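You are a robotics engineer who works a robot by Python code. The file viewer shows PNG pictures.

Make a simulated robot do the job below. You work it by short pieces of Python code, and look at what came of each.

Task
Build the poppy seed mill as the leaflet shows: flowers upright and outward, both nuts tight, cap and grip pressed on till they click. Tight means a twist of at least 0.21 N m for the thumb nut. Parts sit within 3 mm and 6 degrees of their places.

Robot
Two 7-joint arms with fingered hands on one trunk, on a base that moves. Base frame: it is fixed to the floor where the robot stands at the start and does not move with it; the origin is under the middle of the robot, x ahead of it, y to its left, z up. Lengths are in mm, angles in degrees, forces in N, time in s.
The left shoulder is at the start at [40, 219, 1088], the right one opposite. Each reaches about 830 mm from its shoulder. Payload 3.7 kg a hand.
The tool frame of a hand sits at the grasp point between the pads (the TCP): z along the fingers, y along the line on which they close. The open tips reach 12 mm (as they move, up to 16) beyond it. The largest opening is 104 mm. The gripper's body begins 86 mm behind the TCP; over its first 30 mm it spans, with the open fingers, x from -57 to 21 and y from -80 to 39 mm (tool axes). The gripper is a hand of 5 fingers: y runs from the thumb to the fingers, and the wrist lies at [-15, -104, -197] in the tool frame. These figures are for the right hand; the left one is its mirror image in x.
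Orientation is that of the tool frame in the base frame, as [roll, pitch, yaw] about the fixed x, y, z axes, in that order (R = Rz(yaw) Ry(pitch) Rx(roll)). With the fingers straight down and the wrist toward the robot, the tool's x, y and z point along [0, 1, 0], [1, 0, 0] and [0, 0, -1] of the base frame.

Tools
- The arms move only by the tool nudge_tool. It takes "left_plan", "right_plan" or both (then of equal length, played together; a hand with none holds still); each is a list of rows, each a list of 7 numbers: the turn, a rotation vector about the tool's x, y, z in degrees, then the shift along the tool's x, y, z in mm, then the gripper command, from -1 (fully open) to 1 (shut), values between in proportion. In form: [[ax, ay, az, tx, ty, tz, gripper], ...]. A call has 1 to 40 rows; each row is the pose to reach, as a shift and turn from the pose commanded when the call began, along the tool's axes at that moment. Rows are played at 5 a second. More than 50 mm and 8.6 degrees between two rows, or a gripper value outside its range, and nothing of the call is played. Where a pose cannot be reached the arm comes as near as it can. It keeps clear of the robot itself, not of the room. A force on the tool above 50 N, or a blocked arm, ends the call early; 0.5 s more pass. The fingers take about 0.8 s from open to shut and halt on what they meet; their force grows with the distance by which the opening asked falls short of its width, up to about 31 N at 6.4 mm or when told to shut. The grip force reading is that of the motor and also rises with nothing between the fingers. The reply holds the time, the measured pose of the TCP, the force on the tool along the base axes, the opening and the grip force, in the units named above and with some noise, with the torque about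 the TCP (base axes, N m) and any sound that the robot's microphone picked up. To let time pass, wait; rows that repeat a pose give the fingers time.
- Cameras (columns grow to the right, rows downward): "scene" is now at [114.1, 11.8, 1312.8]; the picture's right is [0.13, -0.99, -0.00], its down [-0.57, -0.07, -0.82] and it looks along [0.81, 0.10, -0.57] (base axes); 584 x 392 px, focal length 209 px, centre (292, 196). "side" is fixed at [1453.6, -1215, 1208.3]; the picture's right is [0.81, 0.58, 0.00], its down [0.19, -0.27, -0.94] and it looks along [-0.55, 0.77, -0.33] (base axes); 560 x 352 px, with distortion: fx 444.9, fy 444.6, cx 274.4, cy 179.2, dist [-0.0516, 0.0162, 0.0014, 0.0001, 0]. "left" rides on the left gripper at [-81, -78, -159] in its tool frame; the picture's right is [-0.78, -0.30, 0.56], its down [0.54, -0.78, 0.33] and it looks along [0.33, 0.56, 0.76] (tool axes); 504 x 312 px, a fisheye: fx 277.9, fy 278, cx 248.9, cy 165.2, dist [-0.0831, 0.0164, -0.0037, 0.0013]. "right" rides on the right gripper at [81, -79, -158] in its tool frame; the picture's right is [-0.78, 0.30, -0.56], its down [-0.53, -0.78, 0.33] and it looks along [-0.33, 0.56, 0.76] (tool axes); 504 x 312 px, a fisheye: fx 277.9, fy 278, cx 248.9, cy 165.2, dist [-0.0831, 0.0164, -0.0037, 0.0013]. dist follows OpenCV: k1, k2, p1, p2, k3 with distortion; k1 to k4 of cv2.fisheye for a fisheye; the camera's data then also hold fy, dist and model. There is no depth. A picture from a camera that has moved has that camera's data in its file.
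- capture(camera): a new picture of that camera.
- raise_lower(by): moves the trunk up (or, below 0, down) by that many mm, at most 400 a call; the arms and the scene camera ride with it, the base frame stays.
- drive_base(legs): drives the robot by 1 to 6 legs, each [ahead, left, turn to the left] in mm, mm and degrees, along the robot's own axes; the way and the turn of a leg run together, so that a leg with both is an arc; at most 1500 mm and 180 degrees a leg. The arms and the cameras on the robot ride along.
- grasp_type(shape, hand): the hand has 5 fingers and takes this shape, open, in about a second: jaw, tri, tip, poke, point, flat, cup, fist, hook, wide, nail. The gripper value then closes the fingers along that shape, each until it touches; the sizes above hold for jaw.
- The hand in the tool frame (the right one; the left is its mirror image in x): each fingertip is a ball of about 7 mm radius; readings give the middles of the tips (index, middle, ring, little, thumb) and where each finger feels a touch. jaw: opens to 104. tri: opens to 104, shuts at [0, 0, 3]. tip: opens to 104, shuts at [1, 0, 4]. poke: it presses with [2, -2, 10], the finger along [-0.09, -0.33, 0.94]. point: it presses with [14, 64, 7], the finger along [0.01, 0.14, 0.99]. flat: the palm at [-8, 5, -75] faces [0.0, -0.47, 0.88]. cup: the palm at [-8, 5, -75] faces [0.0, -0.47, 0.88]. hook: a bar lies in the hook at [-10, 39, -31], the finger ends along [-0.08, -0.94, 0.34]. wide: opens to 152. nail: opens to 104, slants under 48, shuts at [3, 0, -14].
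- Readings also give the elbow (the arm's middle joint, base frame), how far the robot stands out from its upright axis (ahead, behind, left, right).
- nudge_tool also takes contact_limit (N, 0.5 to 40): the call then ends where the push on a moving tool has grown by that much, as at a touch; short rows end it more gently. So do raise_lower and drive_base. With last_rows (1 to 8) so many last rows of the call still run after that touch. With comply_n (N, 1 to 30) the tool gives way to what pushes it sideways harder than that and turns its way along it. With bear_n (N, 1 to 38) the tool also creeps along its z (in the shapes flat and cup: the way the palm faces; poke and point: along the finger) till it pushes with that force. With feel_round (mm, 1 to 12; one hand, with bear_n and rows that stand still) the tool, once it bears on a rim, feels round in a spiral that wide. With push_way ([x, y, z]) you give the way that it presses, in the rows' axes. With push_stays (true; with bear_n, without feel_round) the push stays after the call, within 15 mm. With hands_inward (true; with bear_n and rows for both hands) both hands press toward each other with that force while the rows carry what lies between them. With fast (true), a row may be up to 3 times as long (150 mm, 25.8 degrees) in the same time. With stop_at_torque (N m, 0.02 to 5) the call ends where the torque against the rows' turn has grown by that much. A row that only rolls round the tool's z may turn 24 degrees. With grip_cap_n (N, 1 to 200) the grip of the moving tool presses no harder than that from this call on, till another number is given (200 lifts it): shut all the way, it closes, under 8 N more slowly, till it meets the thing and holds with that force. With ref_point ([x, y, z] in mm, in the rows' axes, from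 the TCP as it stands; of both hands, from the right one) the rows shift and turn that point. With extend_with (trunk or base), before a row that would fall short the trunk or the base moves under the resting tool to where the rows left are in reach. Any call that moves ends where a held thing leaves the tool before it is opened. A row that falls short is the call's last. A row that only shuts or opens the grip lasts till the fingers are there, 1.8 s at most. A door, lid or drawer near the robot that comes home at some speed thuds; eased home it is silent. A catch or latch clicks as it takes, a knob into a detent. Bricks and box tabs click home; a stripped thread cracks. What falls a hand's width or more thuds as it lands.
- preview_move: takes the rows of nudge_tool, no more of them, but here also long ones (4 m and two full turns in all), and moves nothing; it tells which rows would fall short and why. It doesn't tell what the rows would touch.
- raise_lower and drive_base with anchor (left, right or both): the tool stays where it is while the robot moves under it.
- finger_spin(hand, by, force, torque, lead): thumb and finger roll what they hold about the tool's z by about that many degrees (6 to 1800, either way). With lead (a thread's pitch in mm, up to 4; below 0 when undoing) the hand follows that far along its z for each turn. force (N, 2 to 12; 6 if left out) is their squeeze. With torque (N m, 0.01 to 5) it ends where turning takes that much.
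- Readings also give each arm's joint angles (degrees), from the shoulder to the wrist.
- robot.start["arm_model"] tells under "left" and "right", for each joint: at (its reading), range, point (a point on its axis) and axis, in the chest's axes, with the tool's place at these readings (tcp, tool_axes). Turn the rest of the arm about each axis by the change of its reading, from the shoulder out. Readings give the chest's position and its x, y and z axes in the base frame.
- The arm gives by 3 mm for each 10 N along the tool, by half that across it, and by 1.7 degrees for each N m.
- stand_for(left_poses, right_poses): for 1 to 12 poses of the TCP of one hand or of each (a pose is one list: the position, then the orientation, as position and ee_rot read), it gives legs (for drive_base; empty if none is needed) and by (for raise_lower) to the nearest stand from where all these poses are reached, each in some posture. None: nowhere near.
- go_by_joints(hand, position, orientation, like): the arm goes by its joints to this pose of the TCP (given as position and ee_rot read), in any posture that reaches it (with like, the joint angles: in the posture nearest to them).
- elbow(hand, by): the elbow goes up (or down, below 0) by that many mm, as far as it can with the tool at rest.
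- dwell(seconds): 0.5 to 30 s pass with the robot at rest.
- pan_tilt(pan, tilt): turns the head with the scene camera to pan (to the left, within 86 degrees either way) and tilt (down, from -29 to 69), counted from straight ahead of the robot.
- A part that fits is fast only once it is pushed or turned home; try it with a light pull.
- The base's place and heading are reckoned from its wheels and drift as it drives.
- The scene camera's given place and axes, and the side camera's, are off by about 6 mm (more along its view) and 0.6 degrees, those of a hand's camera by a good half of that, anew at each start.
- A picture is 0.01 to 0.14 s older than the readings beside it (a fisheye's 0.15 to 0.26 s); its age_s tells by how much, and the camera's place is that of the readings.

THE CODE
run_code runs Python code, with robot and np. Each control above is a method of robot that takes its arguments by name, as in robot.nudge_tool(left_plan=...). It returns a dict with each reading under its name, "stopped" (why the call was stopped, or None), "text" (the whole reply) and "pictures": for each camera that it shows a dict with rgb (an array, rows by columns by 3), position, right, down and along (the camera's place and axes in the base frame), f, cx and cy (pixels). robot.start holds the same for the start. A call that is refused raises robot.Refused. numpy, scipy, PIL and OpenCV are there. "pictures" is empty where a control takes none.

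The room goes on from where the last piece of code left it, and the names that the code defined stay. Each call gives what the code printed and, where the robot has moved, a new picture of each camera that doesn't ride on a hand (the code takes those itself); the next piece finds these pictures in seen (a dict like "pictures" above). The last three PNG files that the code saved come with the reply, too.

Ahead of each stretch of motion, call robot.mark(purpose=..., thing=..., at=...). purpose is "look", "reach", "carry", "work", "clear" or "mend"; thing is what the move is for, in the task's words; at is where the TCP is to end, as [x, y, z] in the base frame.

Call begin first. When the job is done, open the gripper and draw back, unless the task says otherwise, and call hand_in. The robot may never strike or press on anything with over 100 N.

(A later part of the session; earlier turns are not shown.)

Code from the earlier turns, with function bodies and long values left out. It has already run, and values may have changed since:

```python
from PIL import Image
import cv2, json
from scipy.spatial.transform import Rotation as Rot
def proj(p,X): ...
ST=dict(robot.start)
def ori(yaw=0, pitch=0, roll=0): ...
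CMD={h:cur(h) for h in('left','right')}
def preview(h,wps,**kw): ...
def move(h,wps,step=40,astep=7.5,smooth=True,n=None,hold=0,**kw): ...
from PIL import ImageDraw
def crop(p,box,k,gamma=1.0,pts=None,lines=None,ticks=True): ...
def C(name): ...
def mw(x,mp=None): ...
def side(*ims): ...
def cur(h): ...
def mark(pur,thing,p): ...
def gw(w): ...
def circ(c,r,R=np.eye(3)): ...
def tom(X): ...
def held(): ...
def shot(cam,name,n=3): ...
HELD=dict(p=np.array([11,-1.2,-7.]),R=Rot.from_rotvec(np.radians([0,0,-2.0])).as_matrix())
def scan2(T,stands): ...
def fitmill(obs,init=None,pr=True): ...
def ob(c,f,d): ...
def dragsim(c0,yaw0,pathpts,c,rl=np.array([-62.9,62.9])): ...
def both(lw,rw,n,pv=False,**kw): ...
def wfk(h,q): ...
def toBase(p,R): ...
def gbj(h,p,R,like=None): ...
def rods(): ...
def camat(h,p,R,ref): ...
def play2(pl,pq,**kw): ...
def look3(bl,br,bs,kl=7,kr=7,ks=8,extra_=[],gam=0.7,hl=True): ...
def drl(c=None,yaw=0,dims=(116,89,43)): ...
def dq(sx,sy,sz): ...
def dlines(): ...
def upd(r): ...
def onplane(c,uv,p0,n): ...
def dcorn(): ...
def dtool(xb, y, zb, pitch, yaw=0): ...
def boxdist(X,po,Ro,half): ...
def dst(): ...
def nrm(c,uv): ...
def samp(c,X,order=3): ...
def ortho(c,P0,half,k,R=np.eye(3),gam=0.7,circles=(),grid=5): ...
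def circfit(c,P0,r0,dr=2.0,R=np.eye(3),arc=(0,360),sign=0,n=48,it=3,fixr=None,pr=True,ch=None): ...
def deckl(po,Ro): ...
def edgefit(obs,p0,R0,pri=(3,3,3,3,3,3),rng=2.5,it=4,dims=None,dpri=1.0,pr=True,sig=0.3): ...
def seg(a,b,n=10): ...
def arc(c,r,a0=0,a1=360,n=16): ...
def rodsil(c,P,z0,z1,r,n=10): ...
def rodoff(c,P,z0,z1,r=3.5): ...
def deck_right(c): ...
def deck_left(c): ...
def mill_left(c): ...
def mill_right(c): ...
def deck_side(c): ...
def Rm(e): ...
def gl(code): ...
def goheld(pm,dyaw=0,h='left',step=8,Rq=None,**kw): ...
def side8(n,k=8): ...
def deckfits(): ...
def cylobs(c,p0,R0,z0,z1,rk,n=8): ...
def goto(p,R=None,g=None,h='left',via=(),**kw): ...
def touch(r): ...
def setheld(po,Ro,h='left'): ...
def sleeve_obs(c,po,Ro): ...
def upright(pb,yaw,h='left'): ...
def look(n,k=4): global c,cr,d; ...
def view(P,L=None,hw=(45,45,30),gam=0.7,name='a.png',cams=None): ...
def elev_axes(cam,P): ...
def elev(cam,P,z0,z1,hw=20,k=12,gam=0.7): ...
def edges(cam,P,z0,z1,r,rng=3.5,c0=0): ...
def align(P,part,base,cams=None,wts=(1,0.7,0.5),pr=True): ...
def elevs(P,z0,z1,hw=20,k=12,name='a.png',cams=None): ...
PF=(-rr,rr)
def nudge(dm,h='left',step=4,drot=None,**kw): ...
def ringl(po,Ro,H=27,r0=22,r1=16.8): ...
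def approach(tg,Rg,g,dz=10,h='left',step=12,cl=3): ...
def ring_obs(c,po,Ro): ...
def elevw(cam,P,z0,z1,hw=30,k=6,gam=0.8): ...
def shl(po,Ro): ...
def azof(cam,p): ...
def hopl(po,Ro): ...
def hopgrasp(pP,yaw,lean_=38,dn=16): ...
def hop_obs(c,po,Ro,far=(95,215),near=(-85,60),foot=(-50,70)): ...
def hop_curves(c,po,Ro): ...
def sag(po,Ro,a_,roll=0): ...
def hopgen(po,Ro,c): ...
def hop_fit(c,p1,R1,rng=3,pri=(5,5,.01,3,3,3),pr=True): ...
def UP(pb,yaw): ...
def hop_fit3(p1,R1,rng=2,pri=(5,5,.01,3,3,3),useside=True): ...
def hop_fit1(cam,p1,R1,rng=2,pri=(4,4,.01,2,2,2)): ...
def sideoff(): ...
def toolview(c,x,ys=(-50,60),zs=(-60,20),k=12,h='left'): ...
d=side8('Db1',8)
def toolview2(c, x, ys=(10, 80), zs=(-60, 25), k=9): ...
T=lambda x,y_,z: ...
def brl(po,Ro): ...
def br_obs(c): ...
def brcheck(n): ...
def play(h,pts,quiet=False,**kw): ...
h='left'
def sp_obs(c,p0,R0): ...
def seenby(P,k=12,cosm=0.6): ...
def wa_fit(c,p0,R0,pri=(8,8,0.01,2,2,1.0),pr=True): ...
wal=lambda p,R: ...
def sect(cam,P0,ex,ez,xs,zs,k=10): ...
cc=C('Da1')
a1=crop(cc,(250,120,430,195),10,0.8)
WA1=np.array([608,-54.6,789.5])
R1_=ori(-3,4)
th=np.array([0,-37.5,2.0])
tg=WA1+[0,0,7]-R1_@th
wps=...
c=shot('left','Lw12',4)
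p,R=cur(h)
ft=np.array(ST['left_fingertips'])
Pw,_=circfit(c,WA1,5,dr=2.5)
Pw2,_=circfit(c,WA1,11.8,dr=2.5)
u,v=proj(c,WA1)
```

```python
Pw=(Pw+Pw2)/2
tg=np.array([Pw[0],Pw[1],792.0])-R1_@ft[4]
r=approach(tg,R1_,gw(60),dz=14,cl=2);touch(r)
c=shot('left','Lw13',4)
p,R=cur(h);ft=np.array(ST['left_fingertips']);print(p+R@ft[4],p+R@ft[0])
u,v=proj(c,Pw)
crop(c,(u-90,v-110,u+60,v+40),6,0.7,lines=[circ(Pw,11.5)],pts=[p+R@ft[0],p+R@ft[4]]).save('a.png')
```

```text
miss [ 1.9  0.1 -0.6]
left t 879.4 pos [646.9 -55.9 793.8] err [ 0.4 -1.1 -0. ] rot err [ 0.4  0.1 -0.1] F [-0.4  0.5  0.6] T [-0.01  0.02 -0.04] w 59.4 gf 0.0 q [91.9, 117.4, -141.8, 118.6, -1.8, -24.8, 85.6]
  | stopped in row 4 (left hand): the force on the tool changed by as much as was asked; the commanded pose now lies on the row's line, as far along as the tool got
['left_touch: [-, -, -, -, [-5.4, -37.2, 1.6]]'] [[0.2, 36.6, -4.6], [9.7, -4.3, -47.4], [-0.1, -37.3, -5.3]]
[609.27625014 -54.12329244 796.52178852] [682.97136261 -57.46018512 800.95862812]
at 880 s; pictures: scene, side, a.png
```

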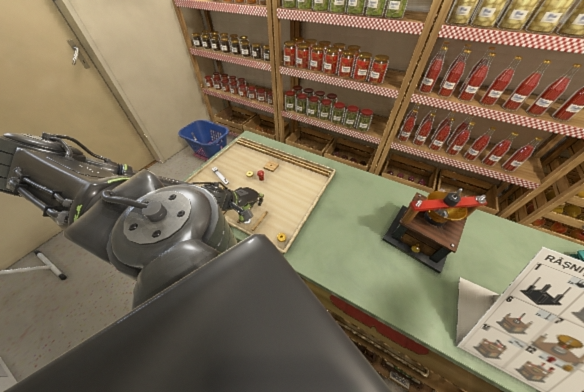

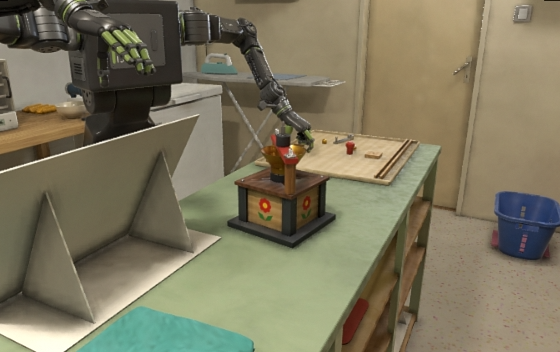

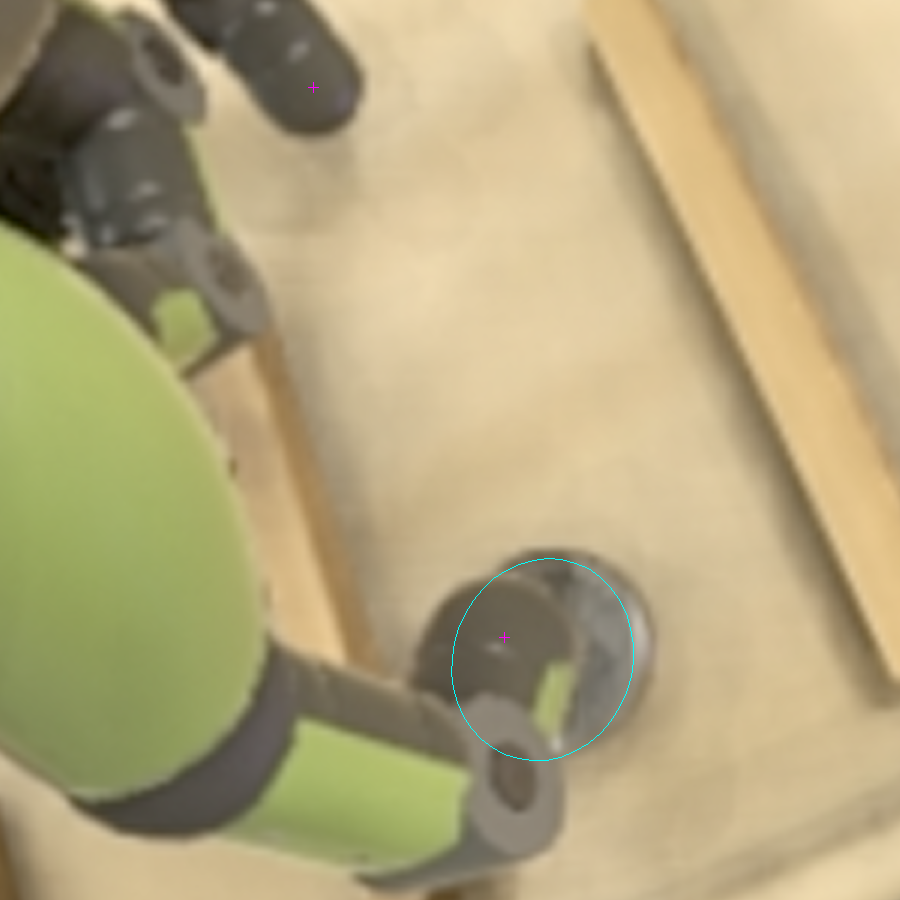

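```python
p,R=CMD[h]
mark('work','washer',p+[36,-3,0])
r=move(h,[(p+[36,-3,0],R,gw(60))],step=6,bear_n=2);touch(r)
c=shot('left','Lw14',4)
p,R=cur(h);ft=np.array(ST['left_fingertips']);print(p+R@ft[4],p+R@ft[0])
u,v=proj(c,p+R@ft[4])
crop(c,(u-80,v-100,u+90,v+70),6,0.7,pts=[p+R@ft[0],p+R@ft[4]]).save('a.png')
```

```text
left t 881.8 pos [682.4 -59.1 794.2] err [0. 0. 0.] rot err [0. 0. 0.] F [-1.  -0.2  2.4] T [-0.01  0.13  0.  ] w 60.1 gf 0.1 q [92.8, 110.7, -140.7, 114.6, 2.5, -25.3, 86.7]
['left_touch: [-, -, -, -, [-4.0, -36.2, 2.9]]'] [[0.2, 36.6, -4.6], [9.7, -4.3, -47.4], [-0.4, -37.6, -7.0]]
[644.29727156 -57.52330958 798.5220246 ] [718.42485365 -60.59942502 801.24215098]
at 882 s; pictures: scene, side, a.png
```

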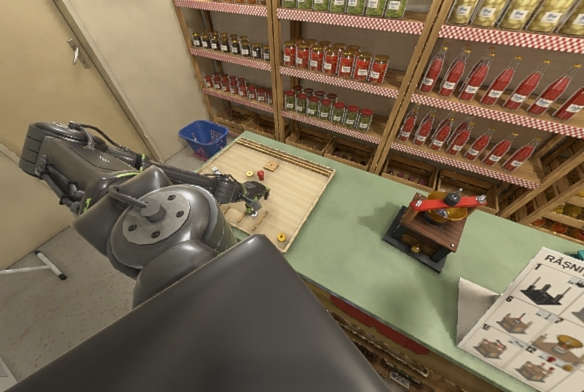

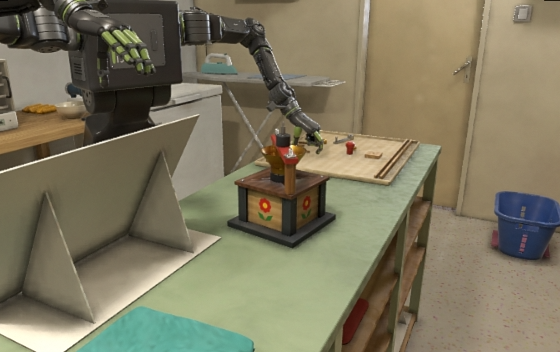

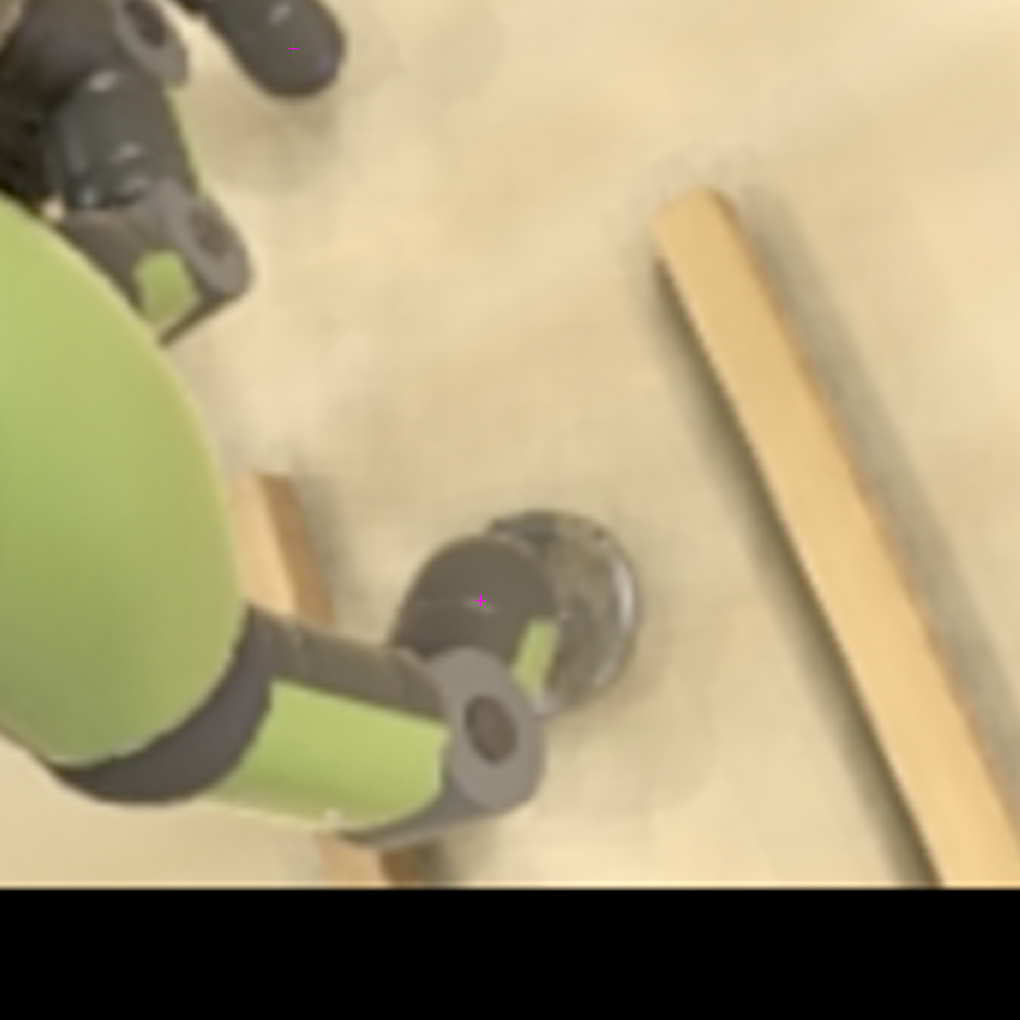

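```python
p,R=CMD[h];R1_=ori(-3);WA1=np.array([644.5,-58.5,789.5])
tg=np.array([WA1[0],WA1[1],792.0])-R1_@[-1.8,-1.3,0]
mark('reach','washer',tg-[0,0,11])
r=move(h,[(p+[-3,0,8],R,gw(56)),(tg+[8,0,6],R1_,gw(38)),(tg,R1_,gw(34))],step=10)
c=shot('left','Lw15',4)
p,R=cur(h);ft=np.array(ST['left_fingertips']);print(ft[[0,4]])
Pw,_=circfit(c,WA1,4.8,dr=2.5);Pw2,_=circfit(c,Pw,11.8,dr=2);print(R.T@(Pw-p),R.T@(Pw2-p))
u,v=proj(c,Pw)
crop(c,(u-80,v-80,u+60,v+60),7,0.7,lines=[circ(Pw,11.5)],pts=[p+R@ft[0],p+R@ft[4]]).save('a.png')
```

```text
left t 883.8 pos [646.3 -55.  792.1] err [0.4 1.7 0.1] rot err [-0.1 -0.2 -0.3] F [ 1.  -1.3  0.3] T [0.01 0.01 0.02] w 38.8 gf 3.5 q [86.2, 113.4, -137.1, 117.7, 5.3, -24.5, 83.5]
[[ -1.3  25.4 -13.5]
 [ -0.1 -26.  -15.1]]
circle [645.32 -57.07 789.5 ] r 5.01 rms 0.66
circle [645.17 -56.44 789.5 ] r 12.01 rms 0.68
[-2.08198756 -1.03990902  2.55352897] [-1.45819781 -1.22792224  2.55158507]
at 884 s; pictures: scene, side, a.png
```

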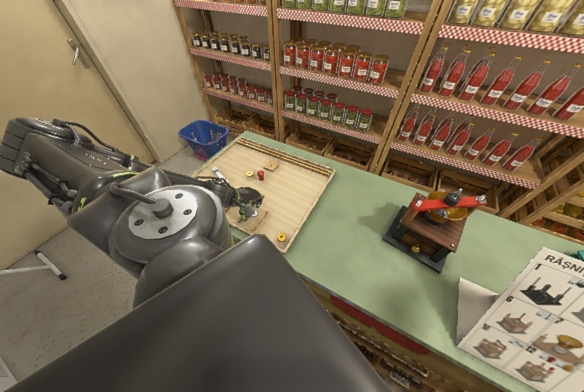

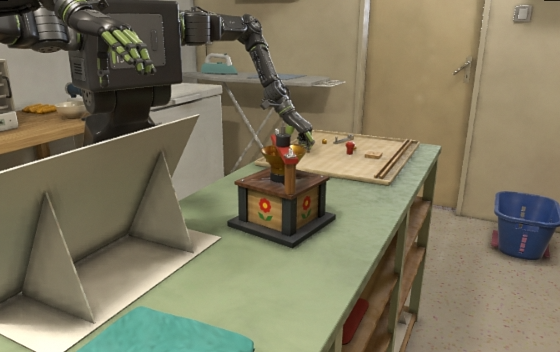

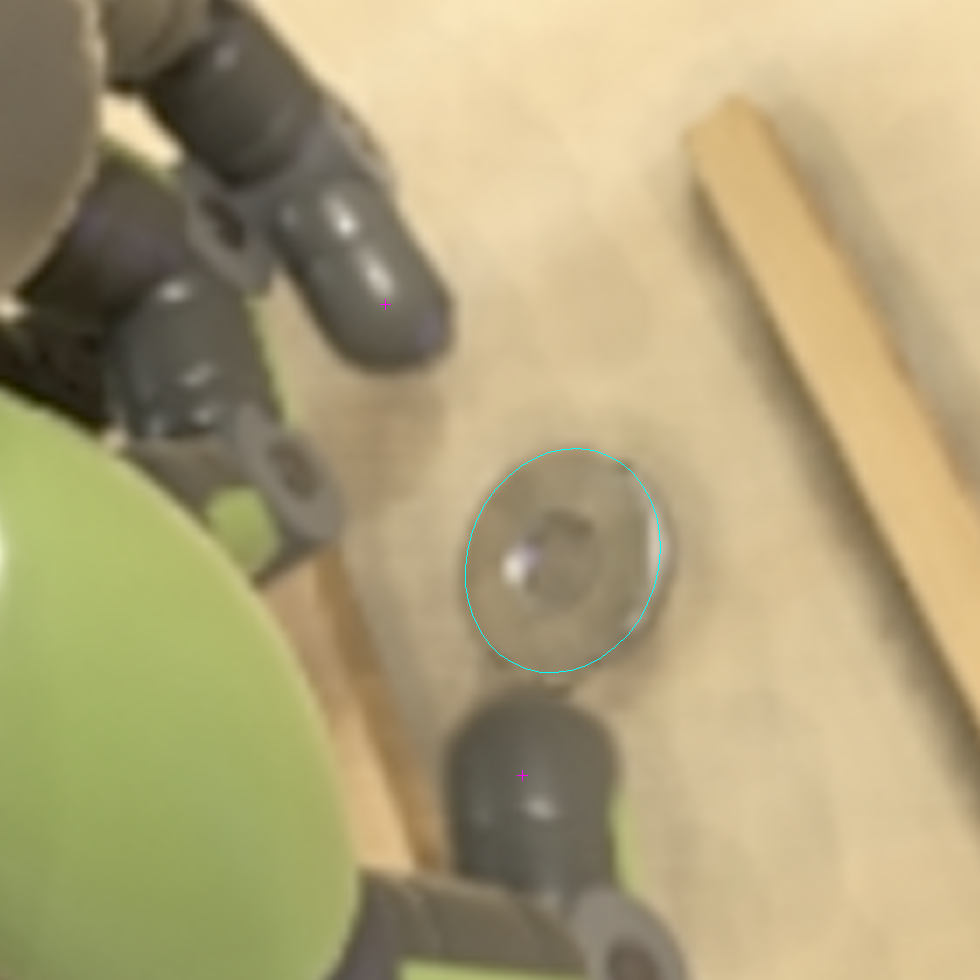

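```python
p,R=CMD[h]
r=move(h,[(p+[0,0,-8],R,gw(34))],step=4,quiet=True)
p,R=CMD[h]
r=play(h,[(p,R,gw(34))]*3,bear_n=3);touch(r)
c=shot('left','Lw16',4)
p,R=cur(h);ft=np.array(ST['left_fingertips'])
Pw,_=circfit(c,p+R@[-1.5,-1,-9],4.7,dr=1.5);print(R.T@(Pw-p))
u,v=proj(c,p+R@[-2,-1.5,-9])
u2,v2=proj(C('Lw2'),C('Lw2')['position']+c['position']*0+(cur(h)[0]*0)+np.array([1.,0,0])) 
side(crop(c,(u-60,v-60,u+50,v+50),8,0.7,lines=[circ(p+R@[-2,-1.5,-9],11.5)]),crop(C('Lw2'),(u-60,v-60,u+50,v+50),8,0.7)).save('a.png')
```

```text
left t 887.8 pos [646.1 -55.3 779.9] err [0. 0. 0.] rot err [0. 0. 0.] F [1.  0.7 0.1] T [ 0.02 -0.01  0.  ] w 34.3 gf 0.3 q [89.6, 112.6, -141.5, 116.1, 2.9, -24.4, 85.4]
[] [[-2.4, 24.9, -14.5], [8.0, -3.3, -46.7], [-2.3, -25.7, -14.8]]
circle [644.97 -57.74 789.03] r 4.64 rms 0.37
[-2.3421473  -1.25243801 -8.99833545]
at 888 s; pictures: scene, side, a.png
```

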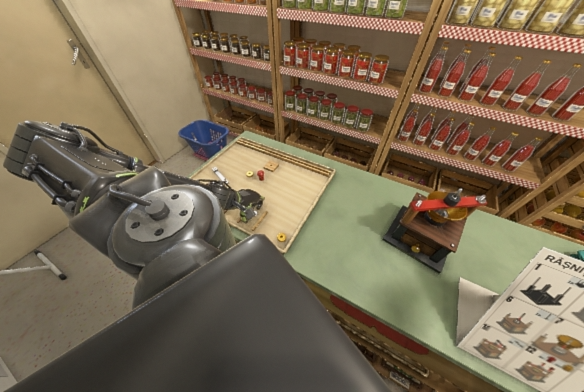

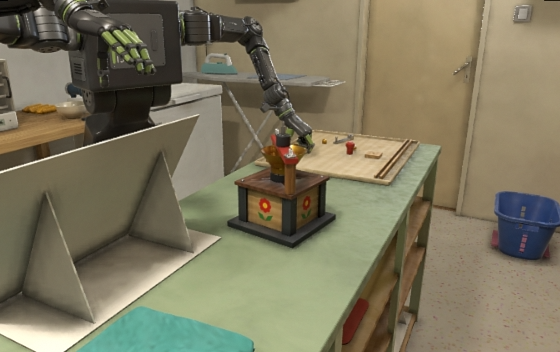

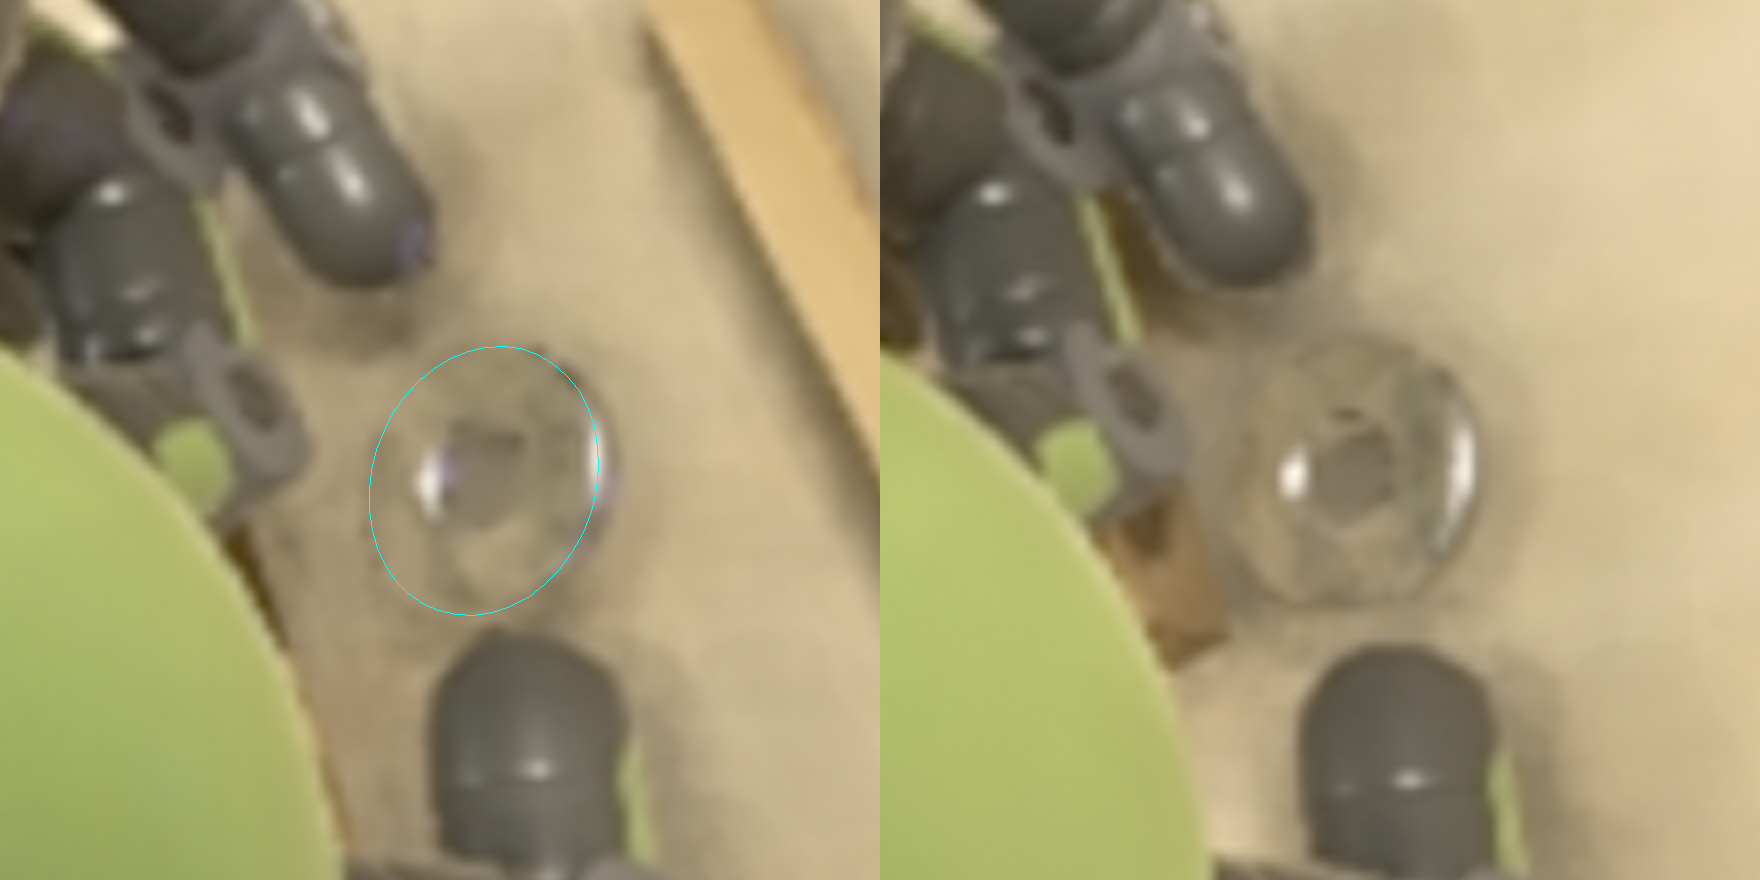

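```python
p,R=CMD[h]
r=play(h,[(p,R,gw(34))]*4,bear_n=3);touch(r)
p,R=CMD[h]
r=play(h,[(p,R,1)]*2,bear_n=3,grip_cap_n=5);touch(r)
if 10<ST['left_grip_width']<22:
    mark('carry','washer',mw([PF[0],PF[1],163]))
    p,R=CMD[h]
    r=play(h,[(p+[0,0,8*i],R,1) for i in range(1,6)]);touch(r)
c=shot('left','Lw17',4)
p,R=cur(h)
pw,Rw,dw=wa_fit(c,p+R@[-2,-1.5,-9],np.eye(3));setheld(pw,Rw)
u,v=proj(c,pw)
crop(c,(u-35,v-35,u+35,v+35),12,0.7,lines=wal(pw,Rw)).save('a.png')
```

```text
left t 891.4 pos [646.7 -56.6 778.8] err [0. 0. 0.] rot err [0. 0. 0.] F [0.3 0.9 1.2] T [-0.04 -0.03  0.  ] w 34.7 gf 0.0 q [90.9, 112.4, -142.8, 115.7, 2.0, -24.4, 86.0]
['left_touch: [[-6.7, 20.2, -6.5], -, -, -, -]'] [[-2.4, 24.9, -14.5], [8.0, -3.3, -46.7], [-2.3, -25.7, -14.8]]
left t 892.9 pos [646.1 -56.9 779. ] err [0. 0. 0.] rot err [0. 0. 0.] F [0.  0.3 2.7] T [-0.02 -0.03 -0.02] w 18.4 gf 5.0 q [90.7, 112.4, -142.6, 115.7, 2.2, -24.4, 85.9]
['left_touch: [[-1.8, 11.1, -7.7], -, -, -, [-2.4, -11.8, -9.8]]'] [[-3.4, 15.5, -14.8], [9.0, -3.9, -49.4], [-1.8, -17.7, -15.0]]
left t 894.4 pos [646.4 -56.6 817.7] err [ 0.3  0.3 -1.3] rot err [-0.   0.1 -0. ] F [ 0.6  0.6 -0.2] T [ 0.02  0.03 -0.04] w 16.2 gf 5.1 q [78.2, 115.2, -127.3, 121.2, 11.4, -24.8, 79.4]
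['left_touch: [[0.8, 11.1, -8.4], -, -, -, [0.2, -11.2, -7.2]]'] [[-3.1, 16.5, -13.0], [9.5, -2.8, -58.5], [-3.0, -16.3, -14.9]]
edgefit [9.87 1.57 0.   0.73 0.35 0.44] dims [11.65  4.92] sd [1.42 1.57 0.01 0.56 0.5  1.01 0.11 0.16] mean res [0.01, 0.06, -0.05]
held [-1.61 -0.79 -9.44] axis in tool [-0.172  0.039 -0.984]
at 895 s; pictures: scene, side, a.png
```

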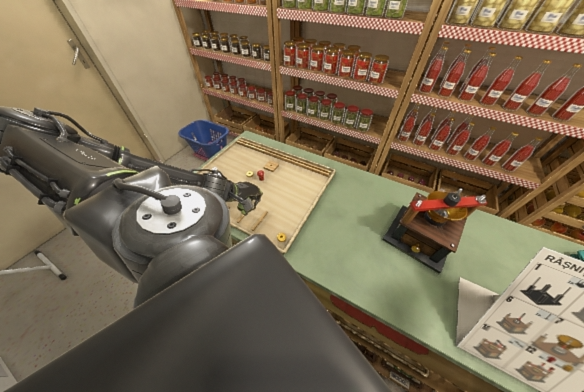

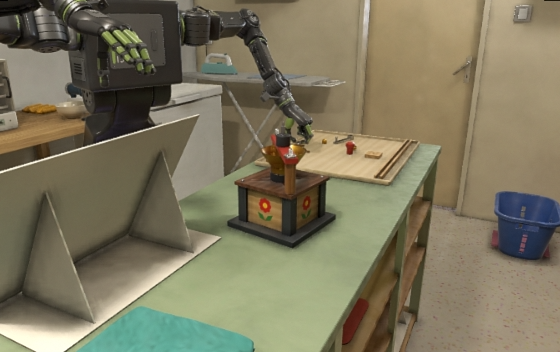

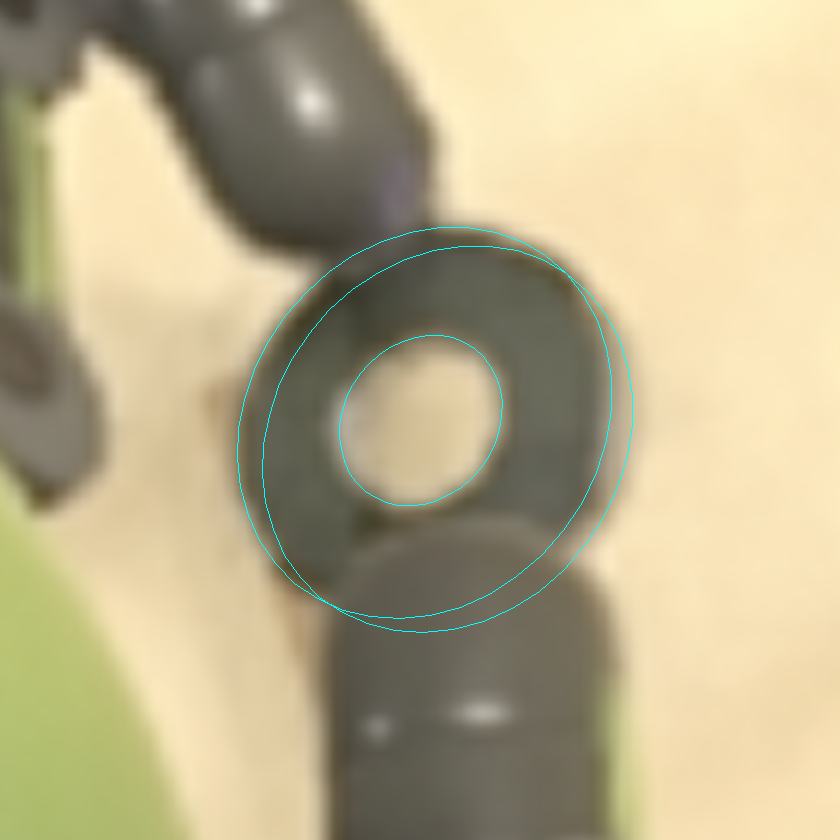

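```python
p,R=cur(h)
HELD['R']=R.T@Rot.from_rotvec(np.radians(9.5)*R[:,1]).as_matrix();print(HELD['R'][:,2])
pt,Rt=upright(mw([PF[0],PF[1],199]),-3)
wps=[(np.array([700,-130,905.]),ori(-3),1),(np.array([770,-300,1000.]),Rt,1),(np.array([pt[0],pt[1]+50,1012.]),Rt,1),(pt+[0,0,14],Rt,1),(pt,Rt,1)]
preview(h,wps,step=32)
r=move(h,wps,step=32);touch(r)
look('w18');ph,Rh=held();print(tom(ph))
pw,Rw,dw=wa_fit(c,ph,Rh,pri=(4,4,0.01,2,2,0.5));print(tom(pw),Rw[:,2])
view(mw([PF[0],PF[1],188]),None,hw=(35,25,16))
elevs(PF,160,220,hw=24,k=11,name='b.png')
```

```text
[-0.16750969  0.00177084 -0.98586884]
18 rows: every row is in reach
left fingertips at the last pose, as now bent (base frame): [[880.0, -380.0, 997.0], [859.0, -362.0, 1039.0], [855.0, -346.0, 1042.0], [853.0, -333.0, 1046.0], [847.0, -383.0, 997.0]]
left t 901.6 pos [ 785.5 -521.6  982.4] err [ 0.2  0.1 -2.8] rot err [ 0.  -0.1  0. ] F [-0.9  0.5  0. ] T [ 0.02 -0.03  0.02] w 16.1 gf 5.1 q [81.3, 38.6, -85.2, 107.1, 46.0, -82.4, 93.5]
['left_touch: [[0.9, 11.0, -7.0], -, -, -, [0.9, -12.2, -6.7]]'] [[-3.8, 14.4, -12.5], [9.5, -2.8, -58.5], [-2.0, -16.9, -14.4]]
[-62.65804024  63.09514379 196.04965467]
edgefit [-2.25  8.67  0.    0.73  0.78  0.1 ] dims [11.62  4.97] sd [1.47 1.48 0.01 0.3  0.2  0.5  0.09 0.15] mean res [0.06, -0.01, -0.08]
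[-62.08500609  64.00119394 196.15351   ] [0.14917483 0.03917413 0.98803454]
at 903 s; pictures: scene, side, a.png, b.png
```

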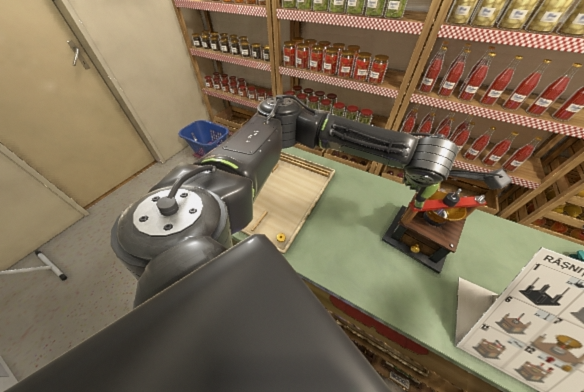

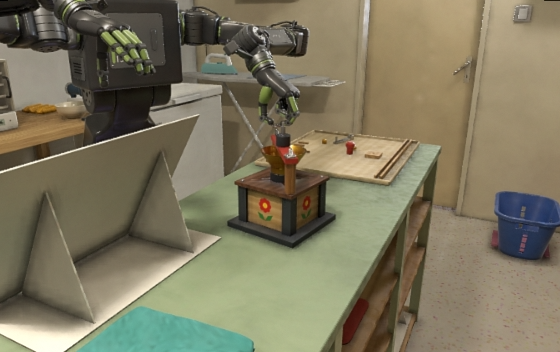

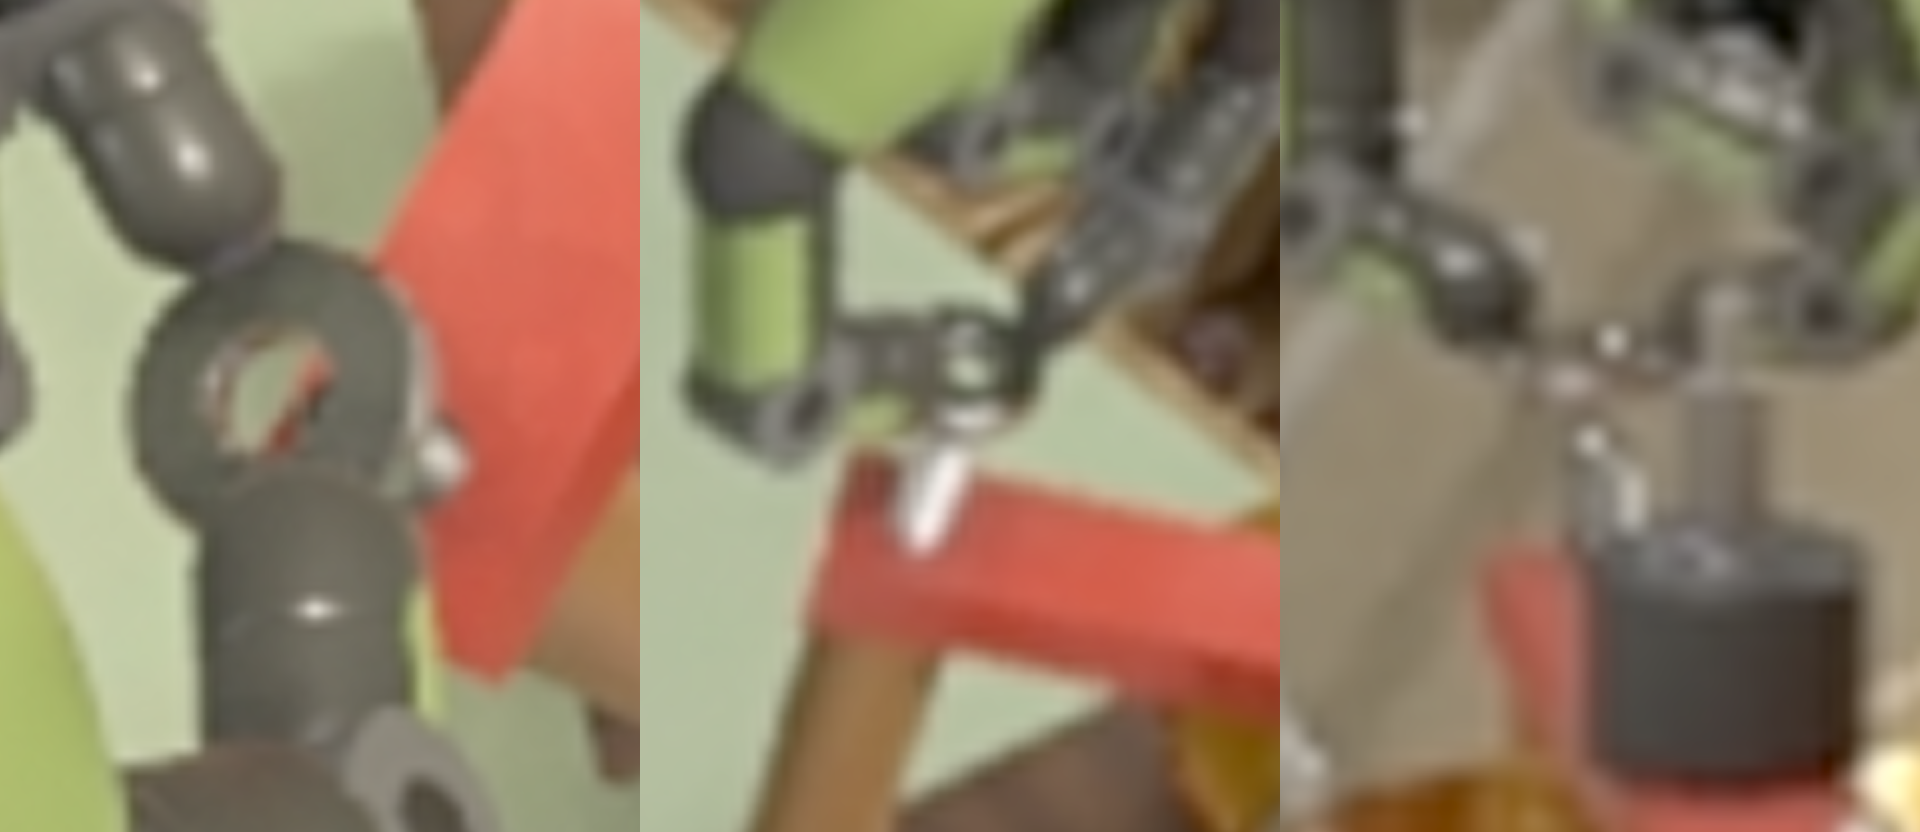

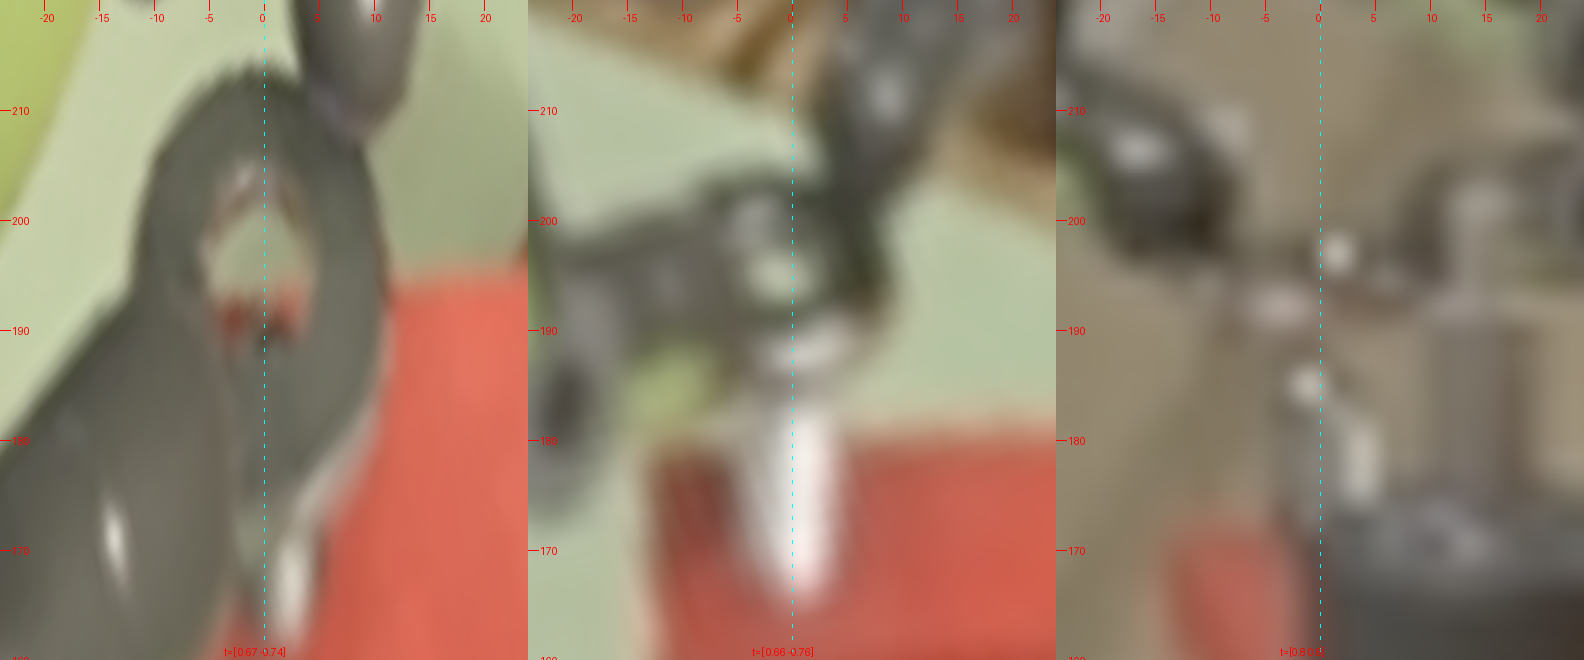

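```python
r=nudge([0.5,-1.0,-5.0],step=2,contact_limit=1.5)
look('w19');ph,Rh=held();print(tom(ph))
view(mw([PF[0],PF[1],188]),None,hw=(30,22,14))
elevs(PF,160,220,hw=24,k=11,name='b.png')
```

```text
left t 905.8 pos [ 787.8 -521.1  977.9] err [ 2.1  1.7 -2.3] rot err [ 0.1 -0.  -0. ] F [-0.2 -0.9  1.3] T [-0.01 -0.01 -0.01] w 16.1 gf 4.9 q [80.7, 38.4, -85.4, 106.4, 45.4, -81.8, 93.4]
[-60.81434876  63.86086222 191.84128438]
at 907 s; pictures: scene, side, a.png, b.png
```

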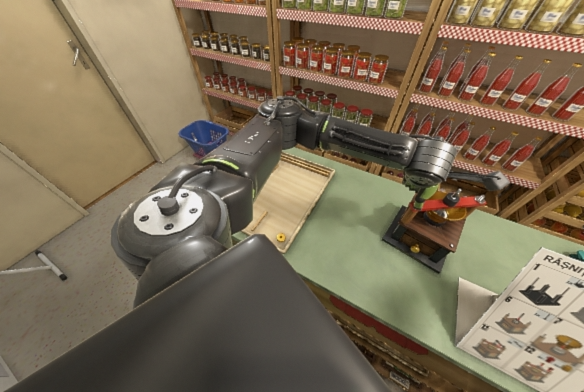

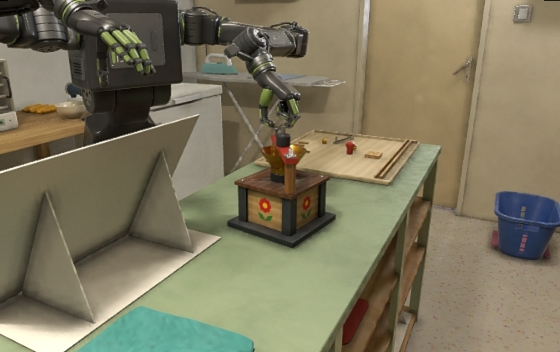

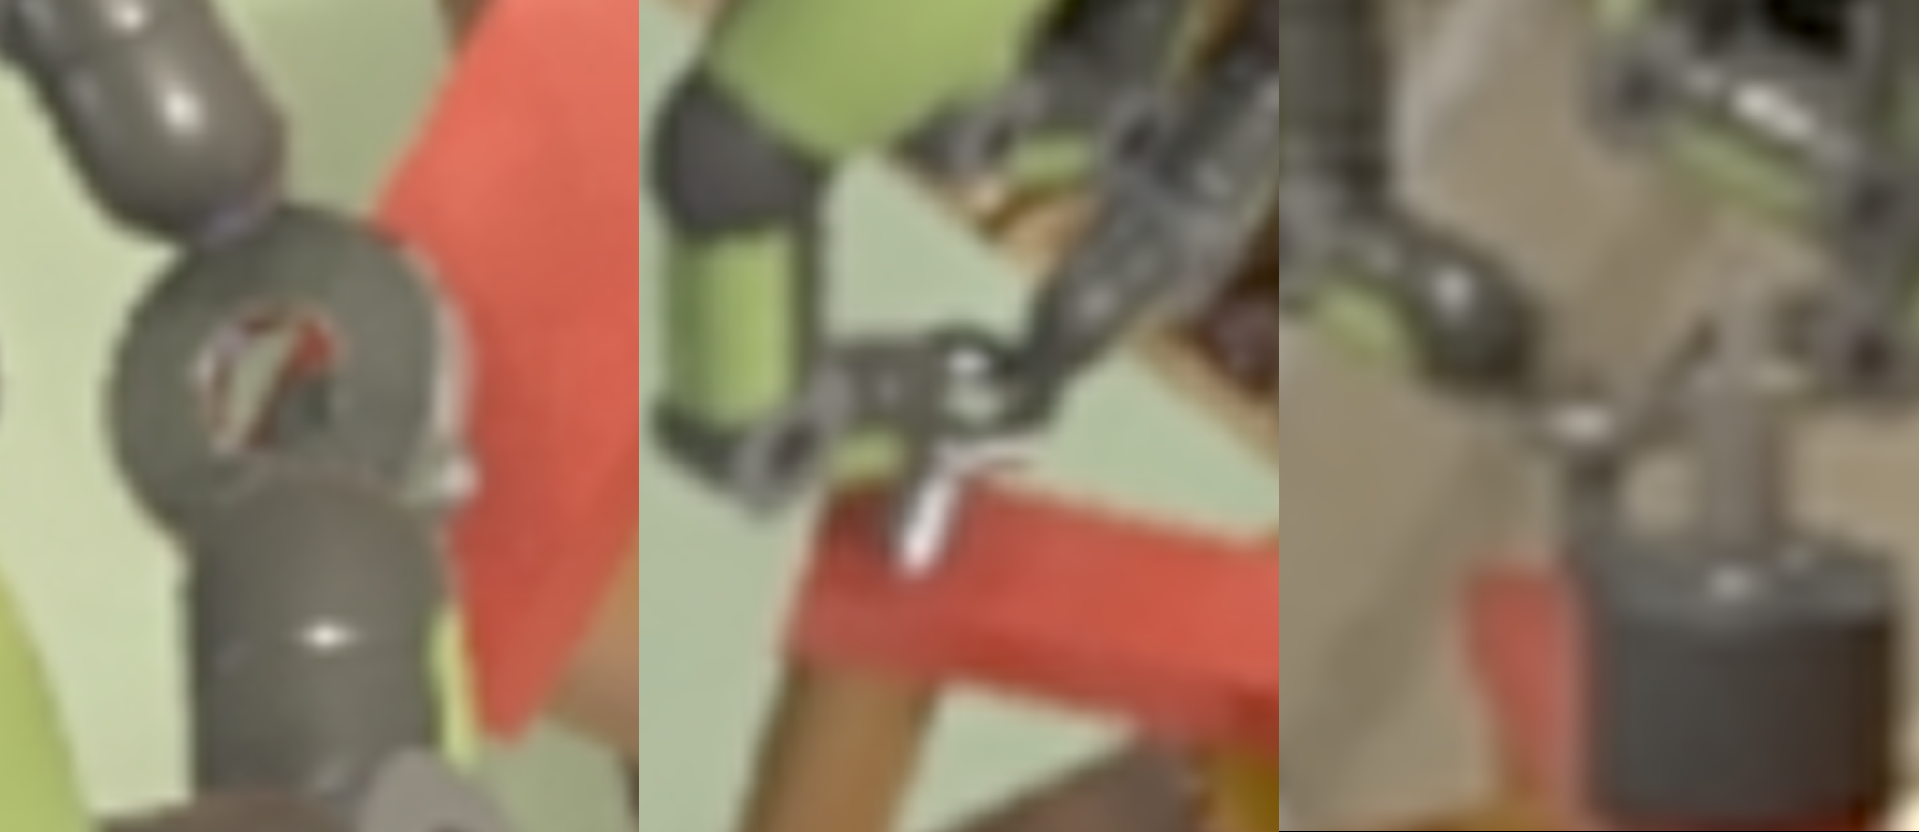

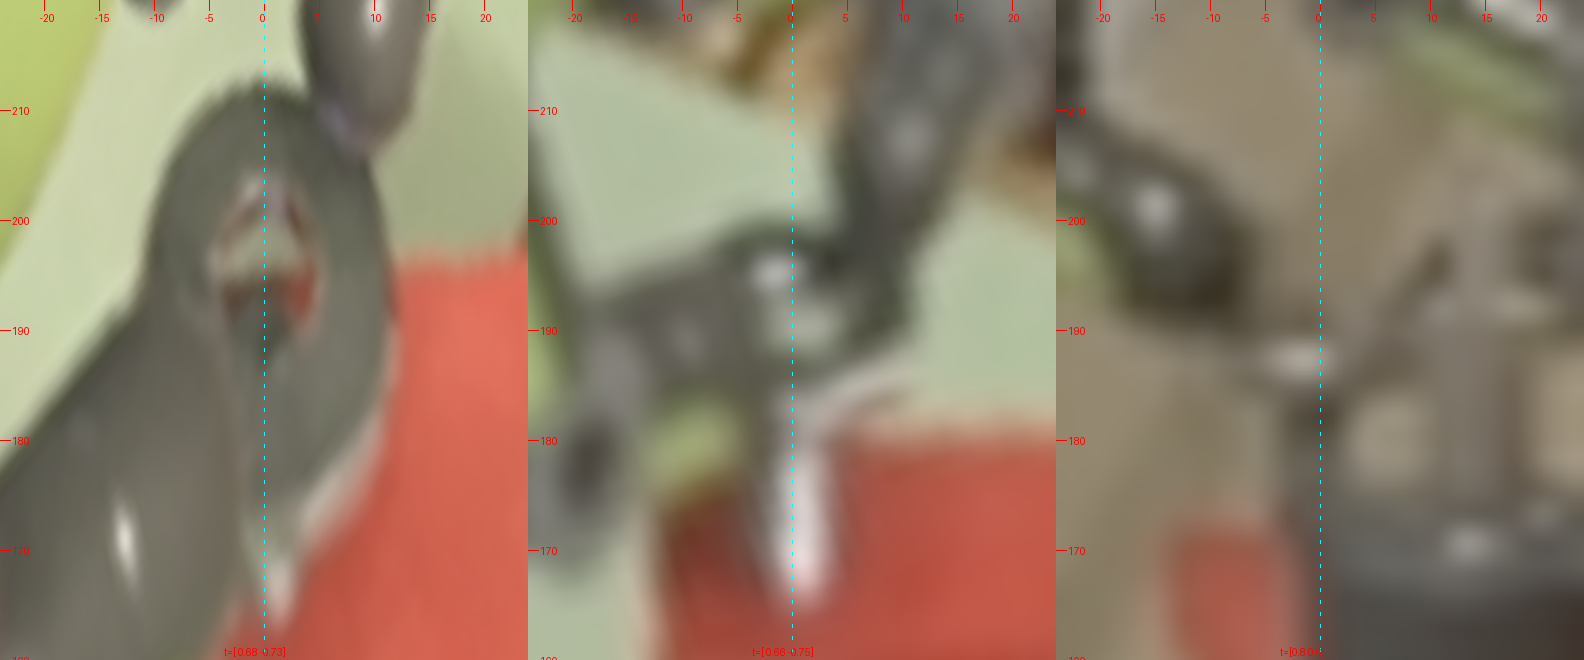

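```python
r=nudge([-1.4,-0.9,-1.2],step=1.2,contact_limit=1.5)
look('w20');ph,Rh=held();print(tom(ph))
view(mw([PF[0],PF[1],188]),None,hw=(30,22,14))
elevs(PF,160,220,hw=24,k=11,name='b.png')
```

```text
left t 909.9 pos [ 785.9 -522.2  977.5] err [ 1.9  1.1 -1.5] rot err [ 0.2 -0.1  0. ] F [-0.3 -0.4 -0.6] T [ 0.01 -0.04  0.02] w 16.2 gf 5.3 q [80.6, 38.3, -85.4, 106.8, 45.3, -82.1, 93.9]
[-62.22827971  62.34711072 191.29072453]
at 911 s; pictures: scene, side, a.png, b.png
```

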